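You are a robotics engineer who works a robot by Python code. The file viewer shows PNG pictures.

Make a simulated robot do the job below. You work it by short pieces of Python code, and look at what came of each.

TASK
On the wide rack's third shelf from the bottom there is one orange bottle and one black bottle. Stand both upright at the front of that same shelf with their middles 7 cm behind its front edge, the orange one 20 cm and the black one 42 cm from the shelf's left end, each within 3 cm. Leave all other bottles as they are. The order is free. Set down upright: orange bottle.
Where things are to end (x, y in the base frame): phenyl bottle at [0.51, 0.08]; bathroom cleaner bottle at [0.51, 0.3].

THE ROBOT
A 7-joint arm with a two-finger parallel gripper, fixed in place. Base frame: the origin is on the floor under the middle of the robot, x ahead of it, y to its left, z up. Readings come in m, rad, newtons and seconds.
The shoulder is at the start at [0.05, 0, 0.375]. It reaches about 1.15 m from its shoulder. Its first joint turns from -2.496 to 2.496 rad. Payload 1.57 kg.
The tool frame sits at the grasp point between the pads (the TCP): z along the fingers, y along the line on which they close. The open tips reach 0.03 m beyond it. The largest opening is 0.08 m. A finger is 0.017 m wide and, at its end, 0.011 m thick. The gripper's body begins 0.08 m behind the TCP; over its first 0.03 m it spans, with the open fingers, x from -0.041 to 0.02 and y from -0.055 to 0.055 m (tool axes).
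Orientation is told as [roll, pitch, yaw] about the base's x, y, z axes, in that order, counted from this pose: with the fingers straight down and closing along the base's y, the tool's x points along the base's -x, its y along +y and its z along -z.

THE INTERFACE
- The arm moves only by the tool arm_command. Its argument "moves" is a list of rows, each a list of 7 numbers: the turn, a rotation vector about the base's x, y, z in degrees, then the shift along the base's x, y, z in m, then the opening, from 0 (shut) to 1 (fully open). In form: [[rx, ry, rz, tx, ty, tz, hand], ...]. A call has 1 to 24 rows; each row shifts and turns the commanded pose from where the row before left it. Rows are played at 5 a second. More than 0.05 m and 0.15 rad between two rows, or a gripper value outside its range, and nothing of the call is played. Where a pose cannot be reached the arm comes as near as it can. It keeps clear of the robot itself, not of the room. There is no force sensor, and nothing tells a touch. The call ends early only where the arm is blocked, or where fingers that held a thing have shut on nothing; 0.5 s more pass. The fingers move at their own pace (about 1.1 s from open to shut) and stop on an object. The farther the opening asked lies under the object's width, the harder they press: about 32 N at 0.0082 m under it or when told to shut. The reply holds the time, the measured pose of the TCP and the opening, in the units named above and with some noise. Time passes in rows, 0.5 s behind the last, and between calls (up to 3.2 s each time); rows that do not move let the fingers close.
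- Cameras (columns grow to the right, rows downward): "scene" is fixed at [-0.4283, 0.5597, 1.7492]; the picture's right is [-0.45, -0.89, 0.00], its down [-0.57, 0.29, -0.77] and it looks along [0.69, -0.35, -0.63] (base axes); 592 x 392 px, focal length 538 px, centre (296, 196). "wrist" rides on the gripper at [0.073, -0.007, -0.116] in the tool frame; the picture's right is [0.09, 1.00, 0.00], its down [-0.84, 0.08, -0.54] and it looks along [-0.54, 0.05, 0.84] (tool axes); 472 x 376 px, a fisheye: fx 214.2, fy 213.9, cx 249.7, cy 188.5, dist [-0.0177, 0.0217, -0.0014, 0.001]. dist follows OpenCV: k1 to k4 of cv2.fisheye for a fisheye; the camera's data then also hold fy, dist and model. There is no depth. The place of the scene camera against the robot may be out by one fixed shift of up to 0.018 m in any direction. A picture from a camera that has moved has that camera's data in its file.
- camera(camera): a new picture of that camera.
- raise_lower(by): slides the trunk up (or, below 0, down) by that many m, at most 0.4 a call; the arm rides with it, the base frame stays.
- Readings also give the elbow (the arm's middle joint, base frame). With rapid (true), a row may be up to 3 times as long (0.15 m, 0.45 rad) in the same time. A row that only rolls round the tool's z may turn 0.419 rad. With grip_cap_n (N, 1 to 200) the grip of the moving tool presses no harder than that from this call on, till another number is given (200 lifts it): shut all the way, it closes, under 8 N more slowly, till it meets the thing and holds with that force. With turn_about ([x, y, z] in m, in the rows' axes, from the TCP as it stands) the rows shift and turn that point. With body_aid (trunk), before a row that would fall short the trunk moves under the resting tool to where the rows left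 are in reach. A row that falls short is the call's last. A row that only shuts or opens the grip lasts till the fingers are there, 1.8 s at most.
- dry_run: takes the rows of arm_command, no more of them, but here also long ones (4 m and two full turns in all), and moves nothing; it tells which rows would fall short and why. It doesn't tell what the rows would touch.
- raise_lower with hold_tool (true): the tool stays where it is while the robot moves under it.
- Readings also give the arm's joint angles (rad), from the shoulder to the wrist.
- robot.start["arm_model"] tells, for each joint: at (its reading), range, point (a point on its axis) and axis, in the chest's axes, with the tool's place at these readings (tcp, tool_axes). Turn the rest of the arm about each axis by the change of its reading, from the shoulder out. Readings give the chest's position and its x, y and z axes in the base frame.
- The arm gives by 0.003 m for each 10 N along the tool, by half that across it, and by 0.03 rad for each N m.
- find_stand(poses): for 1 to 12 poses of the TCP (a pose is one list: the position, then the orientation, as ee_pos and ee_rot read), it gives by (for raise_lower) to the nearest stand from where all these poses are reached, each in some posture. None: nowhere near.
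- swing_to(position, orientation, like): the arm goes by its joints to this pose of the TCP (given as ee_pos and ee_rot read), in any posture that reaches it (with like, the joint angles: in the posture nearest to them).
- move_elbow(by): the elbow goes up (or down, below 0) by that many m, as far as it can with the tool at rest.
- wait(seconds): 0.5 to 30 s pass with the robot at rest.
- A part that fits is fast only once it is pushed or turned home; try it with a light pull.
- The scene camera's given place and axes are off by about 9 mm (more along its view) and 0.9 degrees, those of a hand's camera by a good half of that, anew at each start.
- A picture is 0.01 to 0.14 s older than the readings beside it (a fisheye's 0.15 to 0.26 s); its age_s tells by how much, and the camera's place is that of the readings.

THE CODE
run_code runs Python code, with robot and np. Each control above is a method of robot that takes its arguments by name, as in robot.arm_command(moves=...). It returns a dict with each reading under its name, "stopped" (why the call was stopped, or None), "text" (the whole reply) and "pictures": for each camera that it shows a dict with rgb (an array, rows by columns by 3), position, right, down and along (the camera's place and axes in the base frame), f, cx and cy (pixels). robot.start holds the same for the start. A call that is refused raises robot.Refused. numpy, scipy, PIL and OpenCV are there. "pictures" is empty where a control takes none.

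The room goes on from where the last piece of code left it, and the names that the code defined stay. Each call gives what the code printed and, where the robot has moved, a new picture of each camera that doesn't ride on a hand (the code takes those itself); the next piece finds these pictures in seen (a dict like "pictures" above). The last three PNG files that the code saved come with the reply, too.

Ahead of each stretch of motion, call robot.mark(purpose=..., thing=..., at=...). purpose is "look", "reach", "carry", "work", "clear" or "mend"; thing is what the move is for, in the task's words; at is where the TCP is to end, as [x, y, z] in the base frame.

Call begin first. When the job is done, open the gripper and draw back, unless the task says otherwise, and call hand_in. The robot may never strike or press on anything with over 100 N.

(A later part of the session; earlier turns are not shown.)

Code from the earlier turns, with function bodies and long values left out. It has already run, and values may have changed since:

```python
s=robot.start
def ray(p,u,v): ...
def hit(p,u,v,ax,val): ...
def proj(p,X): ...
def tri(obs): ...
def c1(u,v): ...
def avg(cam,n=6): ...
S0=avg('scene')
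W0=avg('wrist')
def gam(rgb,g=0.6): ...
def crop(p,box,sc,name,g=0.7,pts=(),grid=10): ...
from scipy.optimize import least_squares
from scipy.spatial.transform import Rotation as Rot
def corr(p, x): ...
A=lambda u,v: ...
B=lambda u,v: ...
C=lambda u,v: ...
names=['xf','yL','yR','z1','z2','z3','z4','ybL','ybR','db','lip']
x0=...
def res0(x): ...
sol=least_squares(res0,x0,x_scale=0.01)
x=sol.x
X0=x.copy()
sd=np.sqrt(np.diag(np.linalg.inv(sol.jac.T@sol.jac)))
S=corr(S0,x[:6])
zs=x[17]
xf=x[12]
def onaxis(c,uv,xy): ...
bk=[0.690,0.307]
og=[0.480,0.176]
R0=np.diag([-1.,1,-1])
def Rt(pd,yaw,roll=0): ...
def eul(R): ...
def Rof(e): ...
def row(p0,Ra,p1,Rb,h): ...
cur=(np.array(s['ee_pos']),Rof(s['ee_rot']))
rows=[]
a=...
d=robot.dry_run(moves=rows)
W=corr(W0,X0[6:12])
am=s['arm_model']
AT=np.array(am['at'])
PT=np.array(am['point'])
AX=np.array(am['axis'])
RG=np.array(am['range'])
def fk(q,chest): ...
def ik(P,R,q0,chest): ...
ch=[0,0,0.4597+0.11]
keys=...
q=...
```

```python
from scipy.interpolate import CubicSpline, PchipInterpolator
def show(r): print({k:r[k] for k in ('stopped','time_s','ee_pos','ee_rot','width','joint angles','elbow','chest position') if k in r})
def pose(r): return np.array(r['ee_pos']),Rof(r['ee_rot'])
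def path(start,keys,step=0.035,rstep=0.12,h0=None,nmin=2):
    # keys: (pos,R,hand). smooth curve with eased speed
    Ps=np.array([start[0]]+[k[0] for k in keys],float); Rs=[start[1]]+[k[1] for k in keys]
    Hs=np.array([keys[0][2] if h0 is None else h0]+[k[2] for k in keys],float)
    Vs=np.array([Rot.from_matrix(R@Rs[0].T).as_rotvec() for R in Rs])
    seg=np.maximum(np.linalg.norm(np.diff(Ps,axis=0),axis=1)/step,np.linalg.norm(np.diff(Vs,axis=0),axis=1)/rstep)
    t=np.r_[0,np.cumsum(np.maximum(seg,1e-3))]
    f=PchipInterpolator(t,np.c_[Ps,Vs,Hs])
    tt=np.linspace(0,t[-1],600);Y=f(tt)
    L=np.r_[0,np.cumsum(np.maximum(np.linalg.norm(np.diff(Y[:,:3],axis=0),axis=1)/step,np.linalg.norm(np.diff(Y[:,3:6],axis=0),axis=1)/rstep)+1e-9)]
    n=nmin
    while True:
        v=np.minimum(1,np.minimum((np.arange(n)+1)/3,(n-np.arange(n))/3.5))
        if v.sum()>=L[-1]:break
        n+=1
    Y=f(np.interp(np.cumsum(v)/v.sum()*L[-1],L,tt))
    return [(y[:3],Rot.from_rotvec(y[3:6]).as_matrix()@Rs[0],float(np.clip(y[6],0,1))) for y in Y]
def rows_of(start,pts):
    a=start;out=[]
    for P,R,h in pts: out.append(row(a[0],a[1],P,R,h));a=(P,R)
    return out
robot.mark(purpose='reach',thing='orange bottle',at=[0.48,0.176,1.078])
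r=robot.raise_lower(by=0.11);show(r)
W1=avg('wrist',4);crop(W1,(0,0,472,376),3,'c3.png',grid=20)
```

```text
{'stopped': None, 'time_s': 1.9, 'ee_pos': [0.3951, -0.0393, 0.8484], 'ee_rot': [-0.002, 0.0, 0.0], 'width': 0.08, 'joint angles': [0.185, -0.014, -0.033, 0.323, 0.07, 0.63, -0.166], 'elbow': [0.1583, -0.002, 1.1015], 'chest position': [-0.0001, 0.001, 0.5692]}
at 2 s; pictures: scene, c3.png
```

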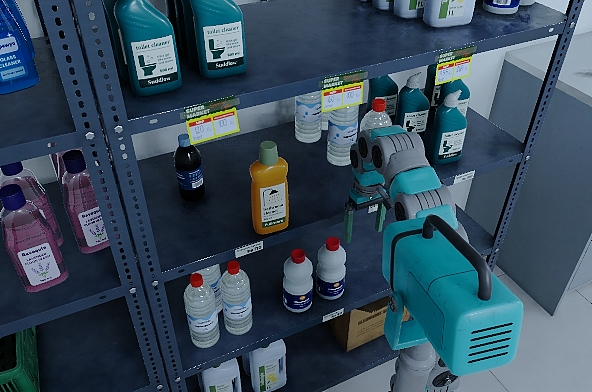

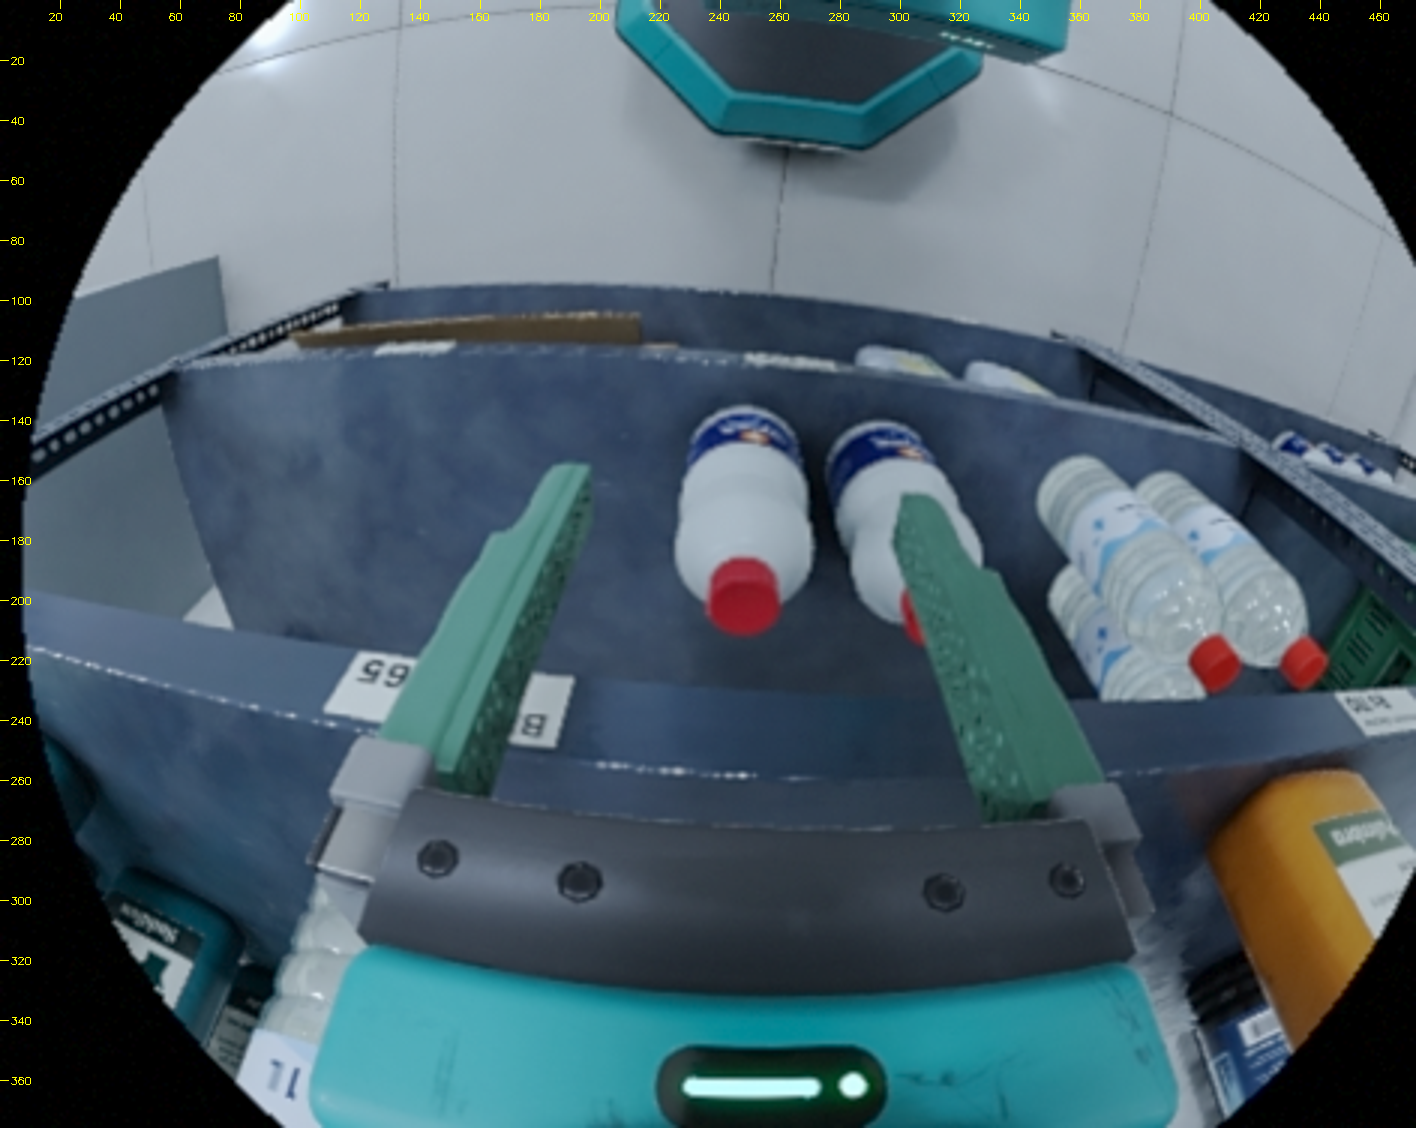

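```python
S1=avg('scene',4)
W=corr(W1,X0[6:12])
for uv in ((600,676),(800,691),(1150,701),(300,641)): print('lip bottom',hit(W,*C(*uv),2,0.835))
for uv in ((620,766),(745,775),(1150,771),(265,712)): print('top',hit(W,*C(*uv),0,0.442))
zs=0.864
def box(xr,yr,zr,n=5): return np.array([[a,b,c] for a in np.linspace(*xr,n) for b in np.linspace(*yr,n) for c in np.linspace(*zr,n)])
def gpts(h=1):
    w=0.04*h
    G={'fing':np.r_[box((-.009,.009),(w,w+.012),(-.08,.03),7),box((-.009,.009),(-w-.012,-w),(-.08,.03),7),box((-.009,.009),(w,w+.017),(-.08,0)),box((-.009,.009),(-w-.017,-w),(-.08,0))],
       'body':box((-.041,.02),(-.055,.055),(-.12,-.08),7),
       'cam':box((.05,.092),(-.025,.012),(-.14,-.103)),
       'wrist':np.array([[.055*np.cos(a),.055*np.sin(a),z] for a in np.linspace(0,6.28,17) for z in np.linspace(-.25,-.12,8)])}
    return G
def dbox(P,lo,hi): 
    d=np.maximum(np.array(lo)-P,P-np.array(hi)); return np.linalg.norm(np.maximum(d,0),axis=1)+np.minimum(d.max(1),0)
def dcyl(P,c,r,z0,z1):
    d=np.c_[np.linalg.norm(P[:,:2]-c,axis=1)-r,np.maximum(z0-P[:,2],P[:,2]-z1)]; return np.linalg.norm(np.maximum(d,0),axis=1)+np.minimum(d.max(1),0)
def clear(pts,og,bk,lim=0.05):
    O={'shelf':lambda P:dbox(P,[.44,-.65,.832],[.9,.5,zs]),'upper':lambda P:dbox(P,[.44,-.65,1.22],[.9,.5,1.26]),
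       'tag1':lambda P:dbox(P,[.435,.245,1.165],[.445,.355,1.26]),'tag2':lambda P:dbox(P,[.435,-.04,1.165],[.445,.07,1.26]),
       'water1':lambda P:dcyl(P,[.52,-.134],.042,zs,1.12),'water2':lambda P:dcyl(P,[.66,-.125],.042,zs,1.12),
       'obody':lambda P:dbox(P,[og[0]-.025,og[1]-.044,zs],[og[0]+.025,og[1]+.044,zs+.195]),'ocap':lambda P:dcyl(P,og,.021,zs+.19,zs+.24),
       'black':lambda P:np.minimum(dcyl(P,bk,.033,zs,zs+.135),dcyl(P,bk,.015,zs,zs+.176))}
    out={}
    for i,(P,R,h) in enumerate(pts):
        for g,G in gpts(h).items():
            Q=G@R.T+P
            for o,f in O.items():
                d=f(Q).min()
                if d<out.get((g,o),(lim,))[0]: out[(g,o)]=(round(float(d),4),i)
    return out
def fwd(R): return R[:,2]
Rg=Rt(5,42); Pg=np.array([0.48,0.176,1.08])
pre=Pg-0.075*np.array([np.cos(np.radians(42)),np.sin(np.radians(42)),0])
cur=pose(r)
pts=path(cur,[([0.385,0.0,0.94],Rt(55,14),1),([0.39,0.075,1.05],Rt(18,35),1),(pre,Rg,1)])
print(len(pts),pre,clear(pts,og,bk))
rows=rows_of(cur,pts);print(np.array(rows).round(3));print(robot.dry_run(moves=rows)['text'])
```

```text
lip bottom [ 0.4421 -0.0767  0.835 ]
lip bottom [ 0.4421 -0.0212  0.835 ]
lip bottom [0.4438 0.0994 0.835 ]
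lip bottom [ 0.4436 -0.1785  0.835 ]
top [ 0.442  -0.0664  0.8662]
top [ 0.442  -0.0363  0.866 ]
top [0.442  0.081  0.8666]
top [ 0.442  -0.171   0.8677]
17 [0.4243 0.1258 1.08  ] {('fing', 'shelf'): (0.0285, 3), ('wrist', 'tag2'): (0.0494, 1), ('fing', 'obody'): (0.0189, 16), ('fing', 'ocap'): (0.0387, 16), ('body', 'tag2'): (0.0481, 16)}
[[ 0.019 -2.034  0.726 -0.001  0.002  0.005  1.   ]
 [ 0.15  -4.059  1.474 -0.002  0.003  0.01   1.   ]
 [ 0.473 -6.052  2.27  -0.002  0.006  0.015  1.   ]
 [ 0.721 -5.996  2.352 -0.002  0.007  0.016  1.   ]
 [ 0.908 -5.934  2.442 -0.002  0.007  0.016  1.   ]
 [ 1.035 -5.874  2.534 -0.001  0.008  0.016  1.   ]
 [ 1.108 -5.818  2.63  -0.     0.009  0.017  1.   ]
 [ 1.486 -5.592  2.907  0.     0.009  0.017  1.   ]
 [ 1.916 -5.305  3.171  0.     0.01   0.017  1.   ]
 [ 2.234 -5.081  3.315  0.001  0.01   0.017  1.   ]
 [ 2.483 -4.926  3.36   0.001  0.011  0.017  1.   ]
 [ 2.693 -4.837  3.316  0.001  0.013  0.016  1.   ]
 [ 2.889 -4.809  3.18   0.001  0.014  0.016  1.   ]
 [ 3.153 -4.737  3.012  0.005  0.017  0.014  1.   ]
 [ 3.014 -3.776  2.619  0.014  0.019  0.011  1.   ]
 [ 2.077 -2.399  1.727  0.011  0.014  0.007  1.   ]
 [ 1.056 -1.192  0.859  0.005  0.007  0.003  1.   ]]
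every row is in reach
at 2 s; pictures: scene
```

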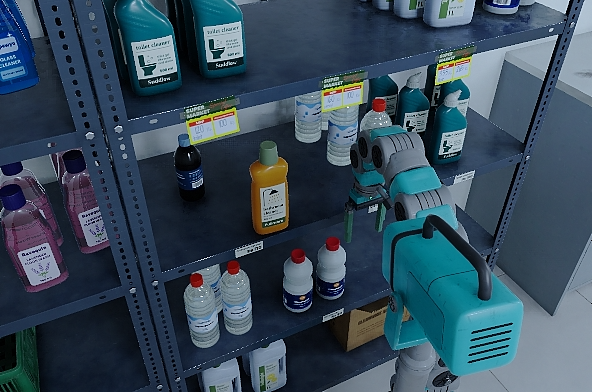

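```python
zs=0.866
pre=pre+[0,0,0.004]
pts=path(cur,[([0.385,0.0,0.94],Rt(55,14),1),([0.39,0.075,1.054],Rt(18,35),1),(pre,Rg,1)])
r=robot.arm_command(moves=rows_of(cur,pts));show(r)
W2=avg('wrist',4);S2=avg('scene',4)
crop(corr(W2,X0[6:12]),(0,0,472,376),3,'c3.png',grid=20,pts=[[*og,zs+h] for h in (0,.1,.195,.235)]+[[*bk,zs+h] for h in (0,.09,.172)])
crop(S2,(150,60,480,330),4,'c1.png',grid=20)
```

```text
{'stopped': None, 'time_s': 6.4, 'ee_pos': [0.4232, 0.1235, 1.0852], 'ee_rot': [0.003, -1.487, 0.726], 'width': 0.08, 'joint angles': [-0.251, -0.185, 0.325, 0.461, 0.084, 0.171, -0.62], 'elbow': [0.029, -0.1488, 1.0441], 'chest position': [-0.0006, 0.0007, 0.5692]}
at 6 s; pictures: scene, c3.png, c1.png
```

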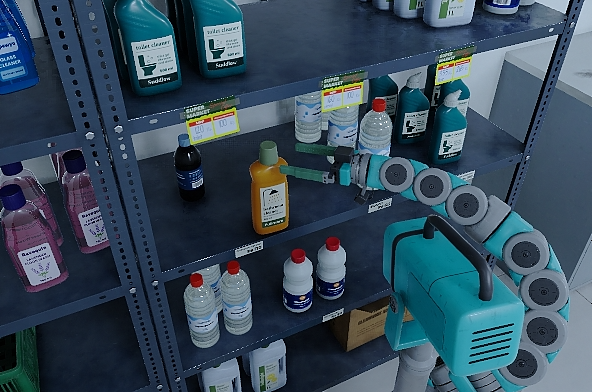

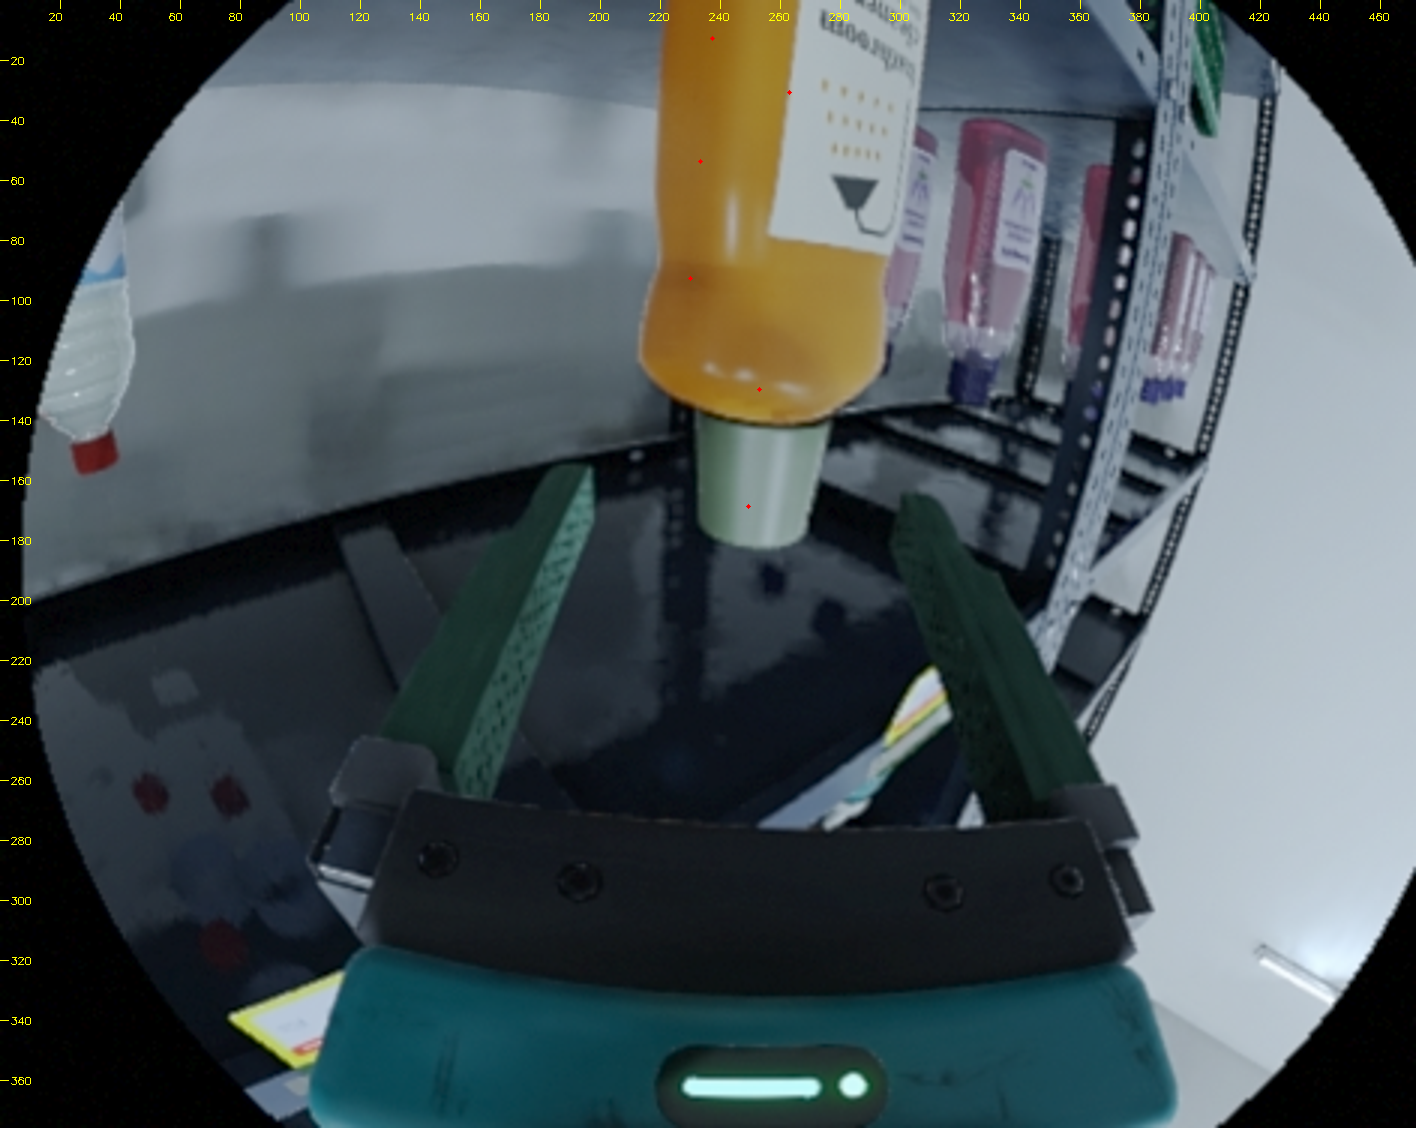

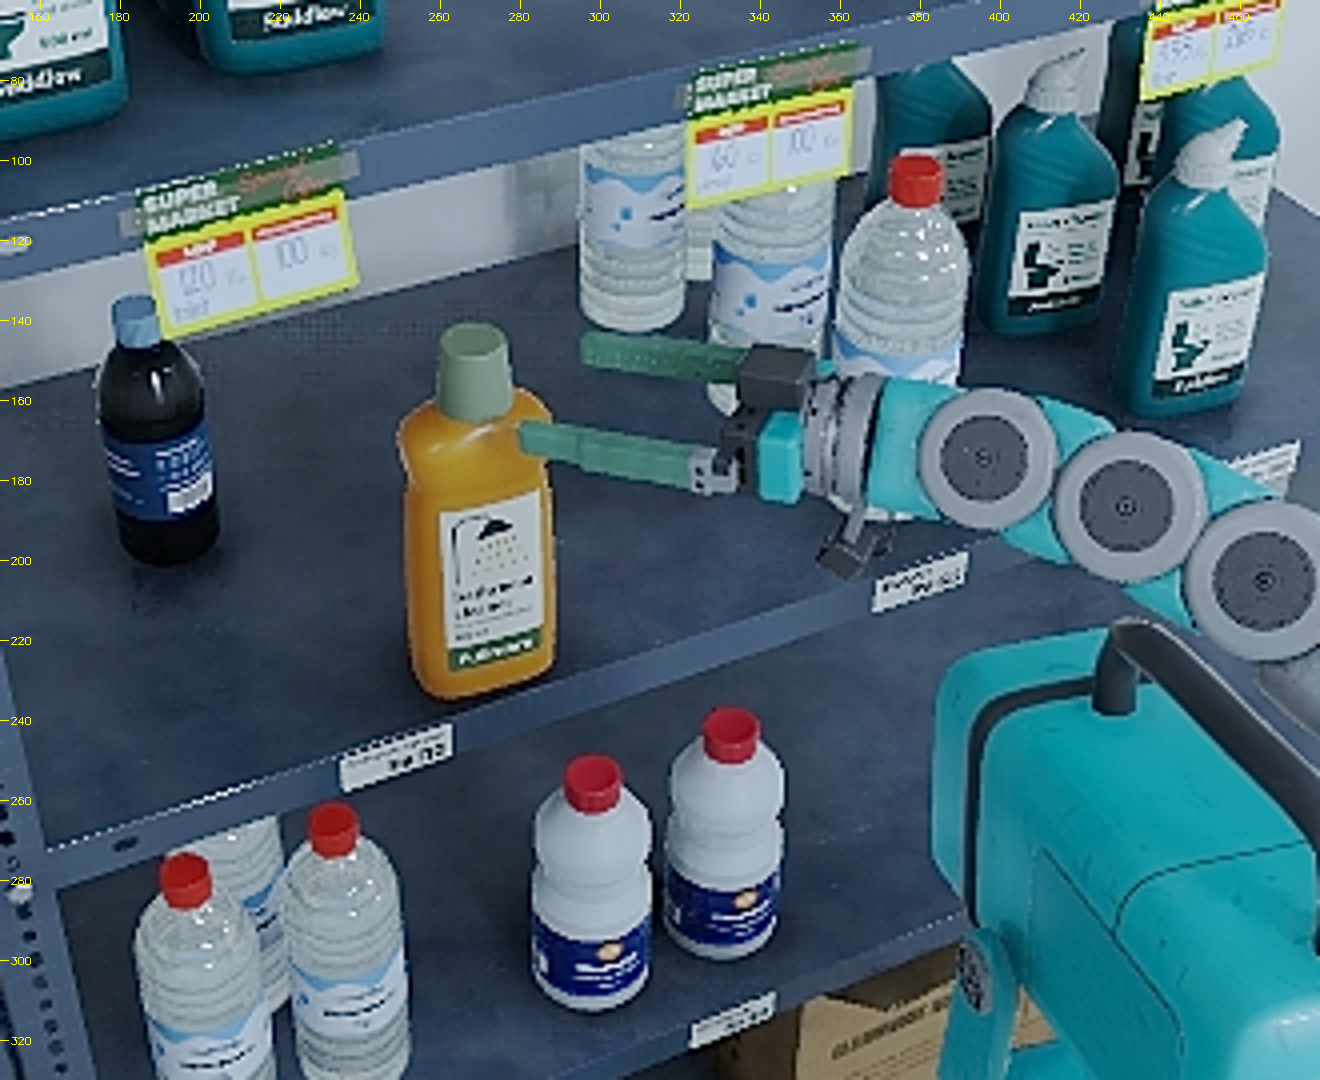

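```python
W=corr(W2,X0[6:12]);S=corr(S2,X0[:6]);cur=pose(r)
print(tri([(S,*c1(830,243)),(W,*C(752,521))]))
for sy in (1,-1):
    X=cur[0]+cur[1]@[0,sy*0.045,0.03];print((proj(S,X)-[150,60])*4,proj(W,X)*3)
def ring(c,rad,z,n=24): return [[c[0]+rad*np.cos(a),c[1]+rad*np.sin(a),z] for a in np.linspace(0,2*np.pi,n,endpoint=False)]
def sil(c,uv,xy):
    o,d=ray(c,*uv); t=(np.array(xy)-o[:2])@d[:2]/(d[:2]@d[:2]); X=o+t*d
    n=np.array([-d[1],d[0]]);n/=np.linalg.norm(n);return X[2],(X[:2]-xy)@n
Xc=tri([(S,*c1(830,243)),(W,*C(752,521))])[0]
for uv in ((697,515),(808,527),(694,410),(832,422)): print(sil(W,C(*uv),Xc[:2]))
for uv in ((771,245),(889,242),(765,358),(897,352)): print(sil(S,c1(*uv),Xc[:2]))
print('watercap',tri([(S,150+917/4,60+167/4),(W,*C(97,466))]))
print('tag1',tri([(S,*A(719,205)),(W,*C(932,667))]),'tag2',tri([(S,280+252/6,70+255/6),(W,*C(229,1017))]),tri([(S,280+497/6,70+200/6),(W,*C(229,1017))]))
pp=ring(Xc,0.018,Xc[2])+ring(Xc,0.0205,Xc[2]-0.042)
crop(W,(180,80,330,220),7,'c3.png',pts=pp);crop(S,(240,130,310,190),12,'c1.png',pts=pp)
```

```text
(array([0.4764, 0.1757, 1.1042]), [np.float64(0.000989818989093257), np.float64(0.0009898189890931931)])
[521.4329 430.0393] [919.9528 525.7215]
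[585.5111 341.7207] [578.153  499.1652]
(np.float64(1.1040024929666463), np.float64(-0.019028951512263692))
(np.float64(1.1043879772348635), np.float64(0.01812321883888823))
(np.float64(1.0682166526709593), np.float64(-0.022066458475885876))
(np.float64(1.0676849324192625), np.float64(0.02113680780448909))
(np.float64(1.1033004165283677), np.float64(0.01864578641094303))
(np.float64(1.103143875554823), np.float64(-0.01762094022702346))
(np.float64(1.061066919799896), np.float64(0.022127300584115304))
(np.float64(1.0617751921973568), np.float64(-0.019387705597766015))
watercap (array([ 0.5293, -0.0738,  1.0912]), [np.float64(0.061947732666226274), np.float64(0.06194773266622627)])
tag1 (array([0.437 , 0.2543, 1.1792]), [np.float64(0.0017960699074960364), np.float64(0.0017960699074957656)]) tag2 (array([0.4471, 0.0164, 1.1544]), [np.float64(0.04144046860734653), np.float64(0.041440468607346584)]) (array([ 0.4383, -0.029 ,  1.1732]), [np.float64(0.0017119464598282683), np.float64(0.0017119464598282551)])
at 6 s; pictures: c3.png, c1.png
```

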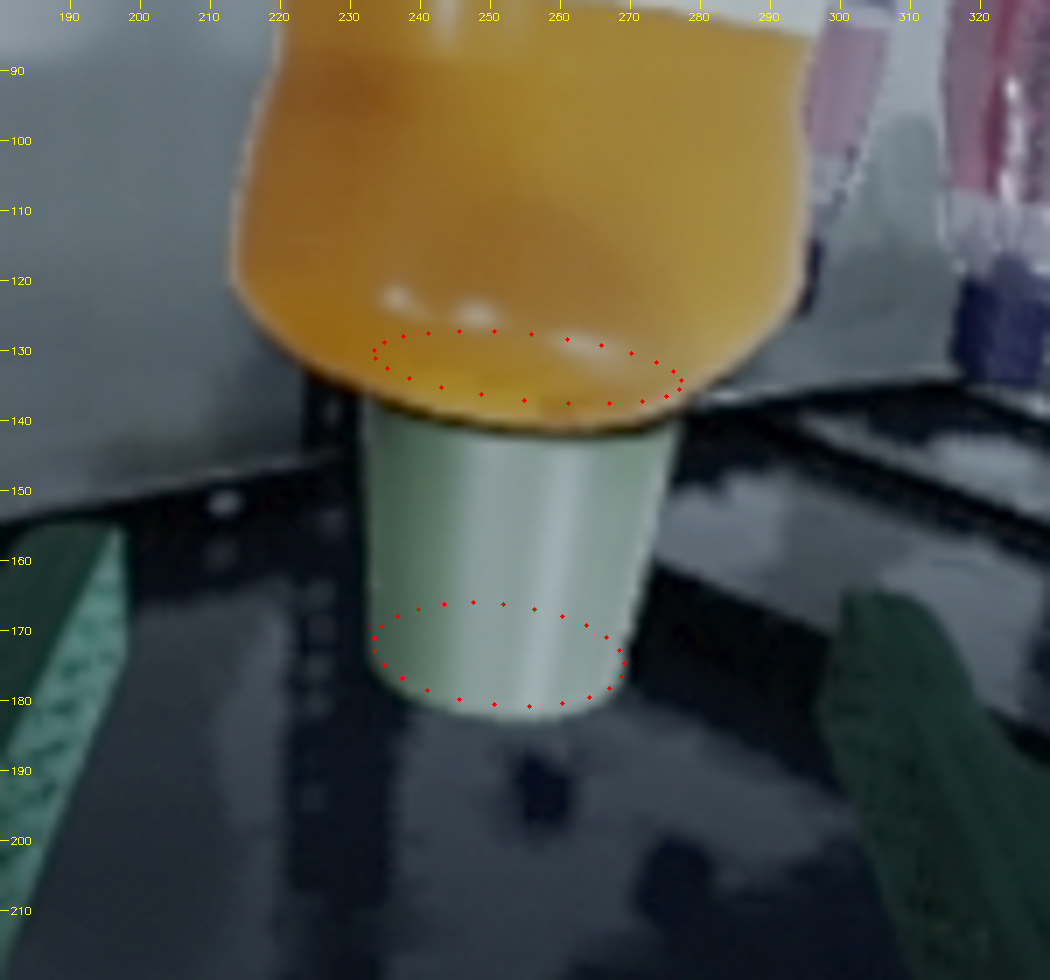

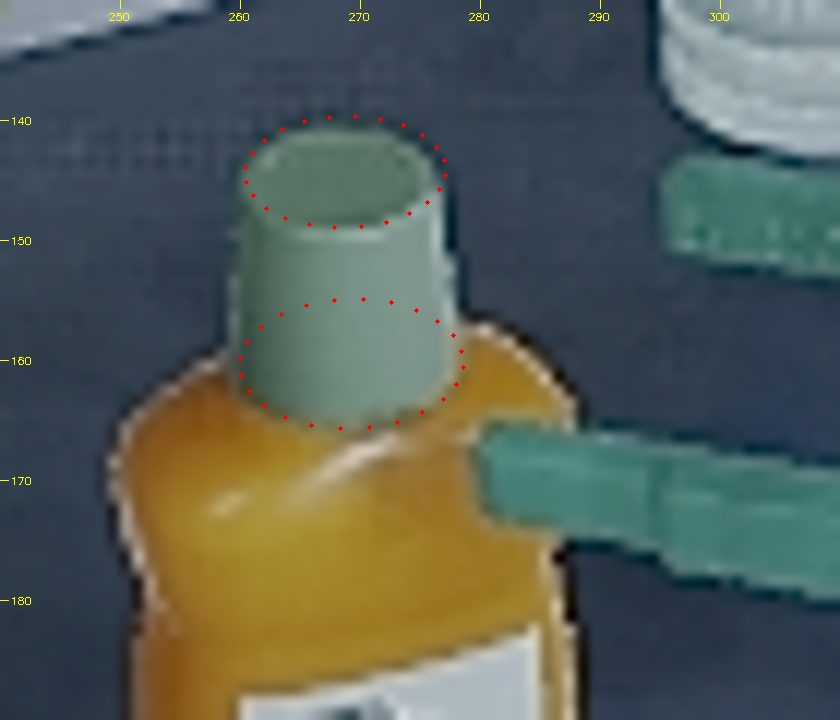

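```python
og=[0.4758,0.1757]
Pg=np.array([*og,1.083])
robot.mark(purpose='reach',thing='orange bottle',at=Pg.tolist())
pts=path(cur,[(Pg,Rg,0.85)],step=0.025,h0=1)
print(clear(pts,og,bk))
rows=rows_of(cur,pts)+[[0,0,0,0,0,0,0]]
r=robot.arm_command(moves=rows);show(r)
W3=avg('wrist',3);S3=avg('scene',3)
crop(corr(W3,X0[6:12]),(0,0,472,376),2,'c3.png',grid=20)
crop(S3,(150,60,480,330),4,'c1.png',grid=20)
```

```text
{('fing', 'obody'): (0.0104, 5), ('fing', 'ocap'): (0.013, 5), ('body', 'tag2'): (0.0315, 5), ('wrist', 'tag2'): (0.0381, 5), ('body', 'obody'): (0.0347, 5)}
{'stopped': None, 'time_s': 9.3, 'ee_pos': [0.4753, 0.1777, 1.0823], 'ee_rot': [-0.046, -1.477, 0.787], 'width': 0.0397, 'joint angles': [-0.403, -0.138, 0.269, 0.443, 0.12, 0.134, -0.609], 'elbow': [0.0875, -0.1165, 1.0618], 'chest position': [-0.0005, 0.0009, 0.5692]}
at 9 s; pictures: scene, c3.png, c1.png
```

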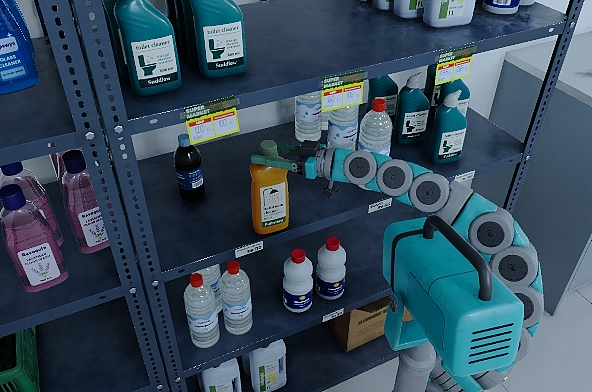

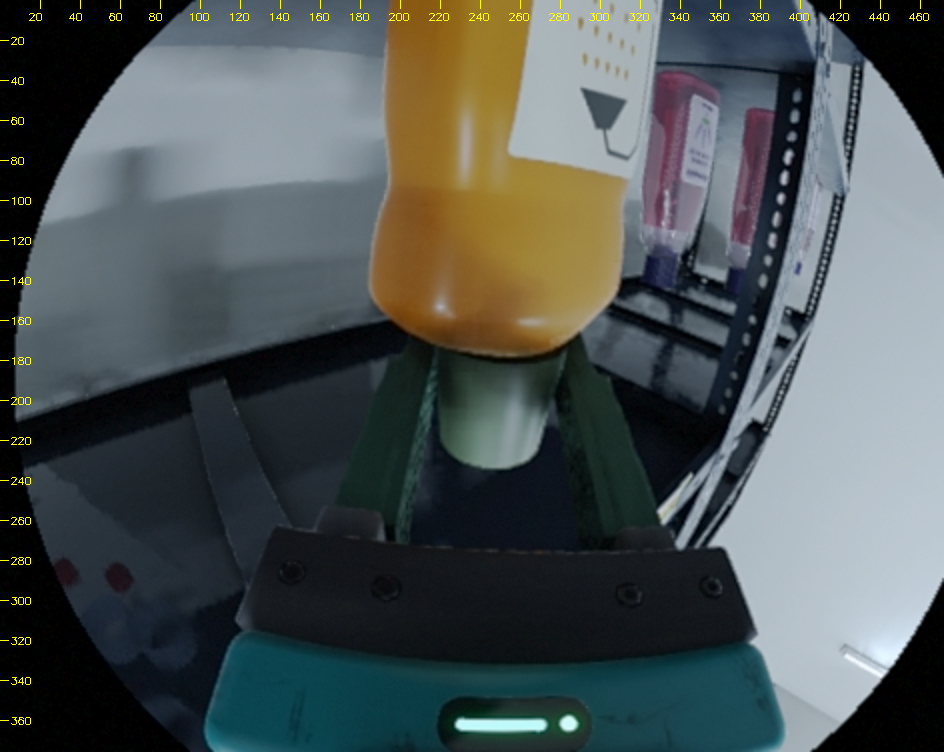

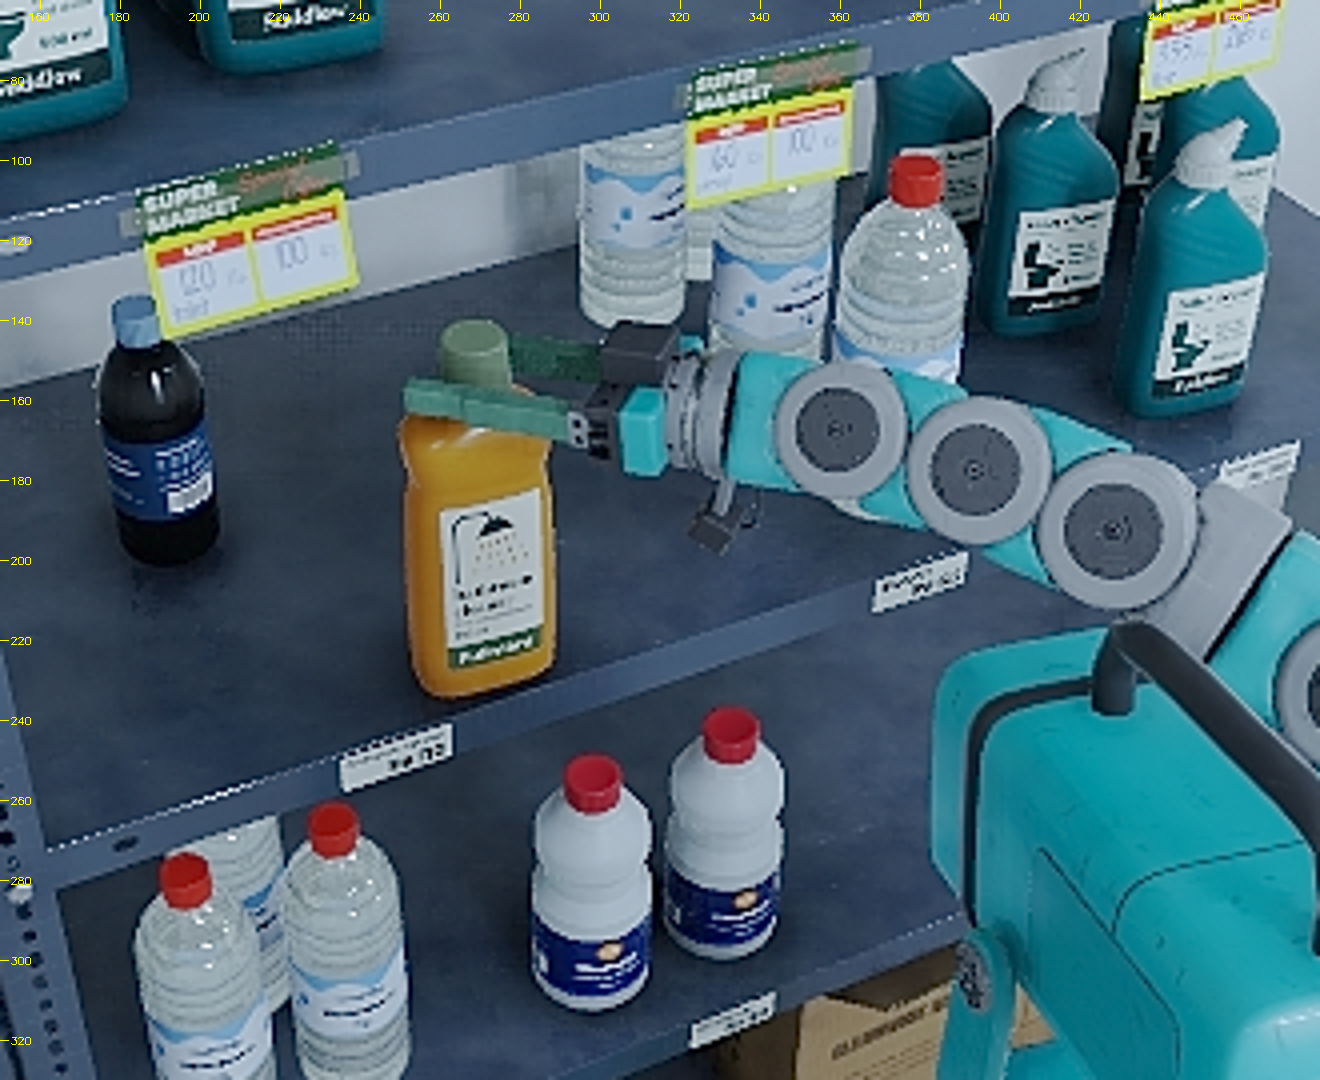

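```python
Po=np.array([0.51,0.30,1.083])
robot.mark(purpose='carry',thing='orange bottle',at=Po.tolist())
cur=(Pg,Rg)
pts=path(cur,[(Pg+[0.002,0.004,0.014],Rg,0),((Pg+Po)/2+[0,0,0.02],Rg,0),(Po+[0,0,0.012],Rg,0)],step=0.018)
print(len(pts),clear(pts,[0,2],bk))
r=robot.arm_command(moves=rows_of(cur,pts));show(r)
W4=avg('wrist',3);S4=avg('scene',3)
crop(corr(W4,X0[6:12]),(0,0,472,376),2,'c3.png',grid=20)
crop(corr(S4,X0[:6]),(130,80,350,300),5,'c1.png',grid=20,pts=[[.51,.3,z] for z in (zs,1.104)]+[[.51+a,.3+b,zs] for a in (-.024,.024) for b in (-.042,.042)])
```

```text
11 {('body', 'tag2'): (0.015, 2), ('wrist', 'tag2'): (0.0254, 1), ('body', 'tag1'): (0.0188, 8), ('wrist', 'tag1'): (0.0245, 10)}
{'stopped': None, 'time_s': 11.9, 'ee_pos': [0.5104, 0.2989, 1.099], 'ee_rot': [-0.416, -1.445, 1.155], 'width': 0.0371, 'joint angles': [-0.595, -0.063, 0.101, 0.389, 0.232, 0.115, -0.478], 'elbow': [0.1294, -0.0098, 1.0929], 'chest position': [0.0001, 0.0002, 0.5699]}
at 12 s; pictures: scene, c3.png, c1.png
```

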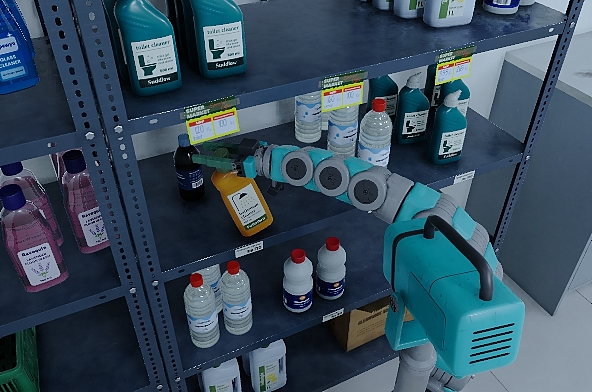

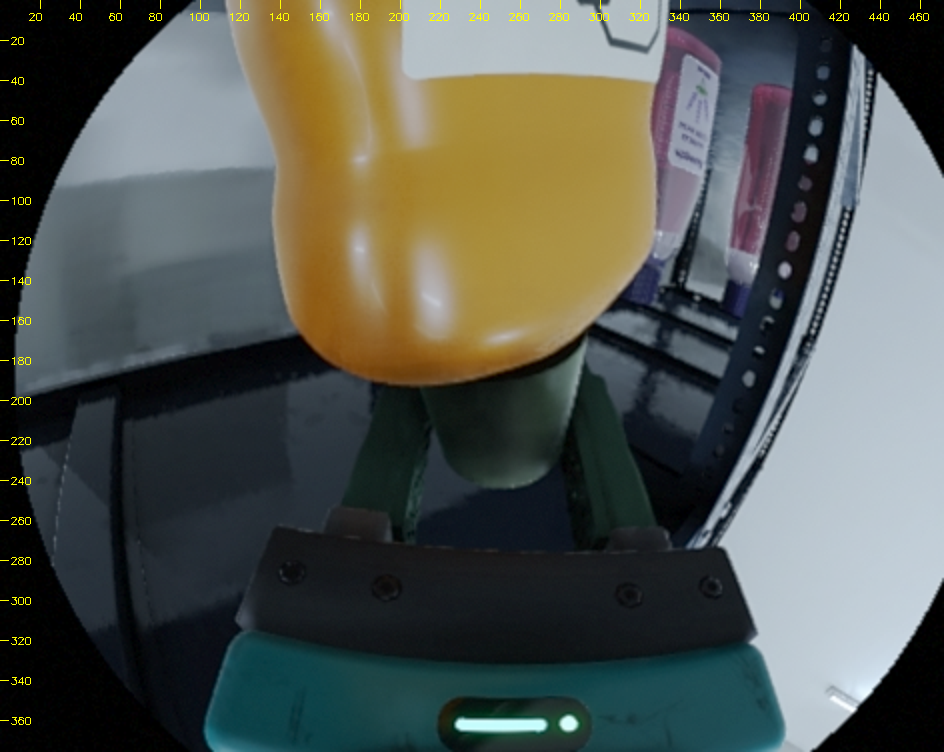

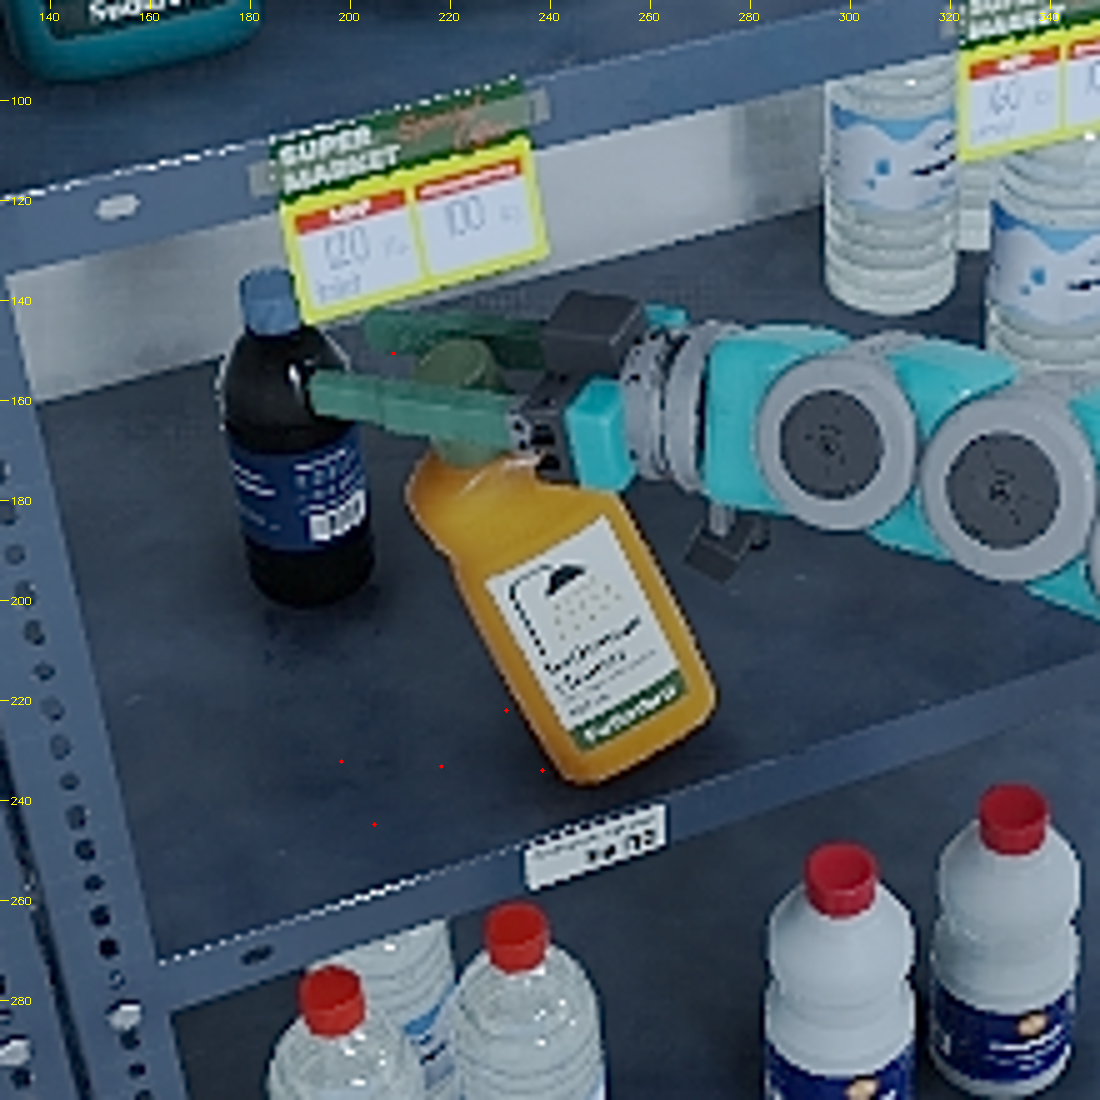

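```python
rr=robot.camera(camera='scene');print(rr['text'])
W5=avg('wrist',3);S5=avg('scene',4)
crop(corr(W5,X0[6:12]),(0,0,472,376),3,'c3.png',grid=20)
crop(corr(S5,X0[:6]),(185,130,300,250),10,'c1.png',grid=10)
crop(corr(S0,X0[:6]),(185,130,300,250),10,'c2.png',grid=10)
print(Rot.from_matrix(Rg.T@pose(r)[1]).as_rotvec())
```

```text
taken
[-0.0037  0.0277 -0.0514]
at 12 s; pictures: c3.png, c1.png, c2.png
```

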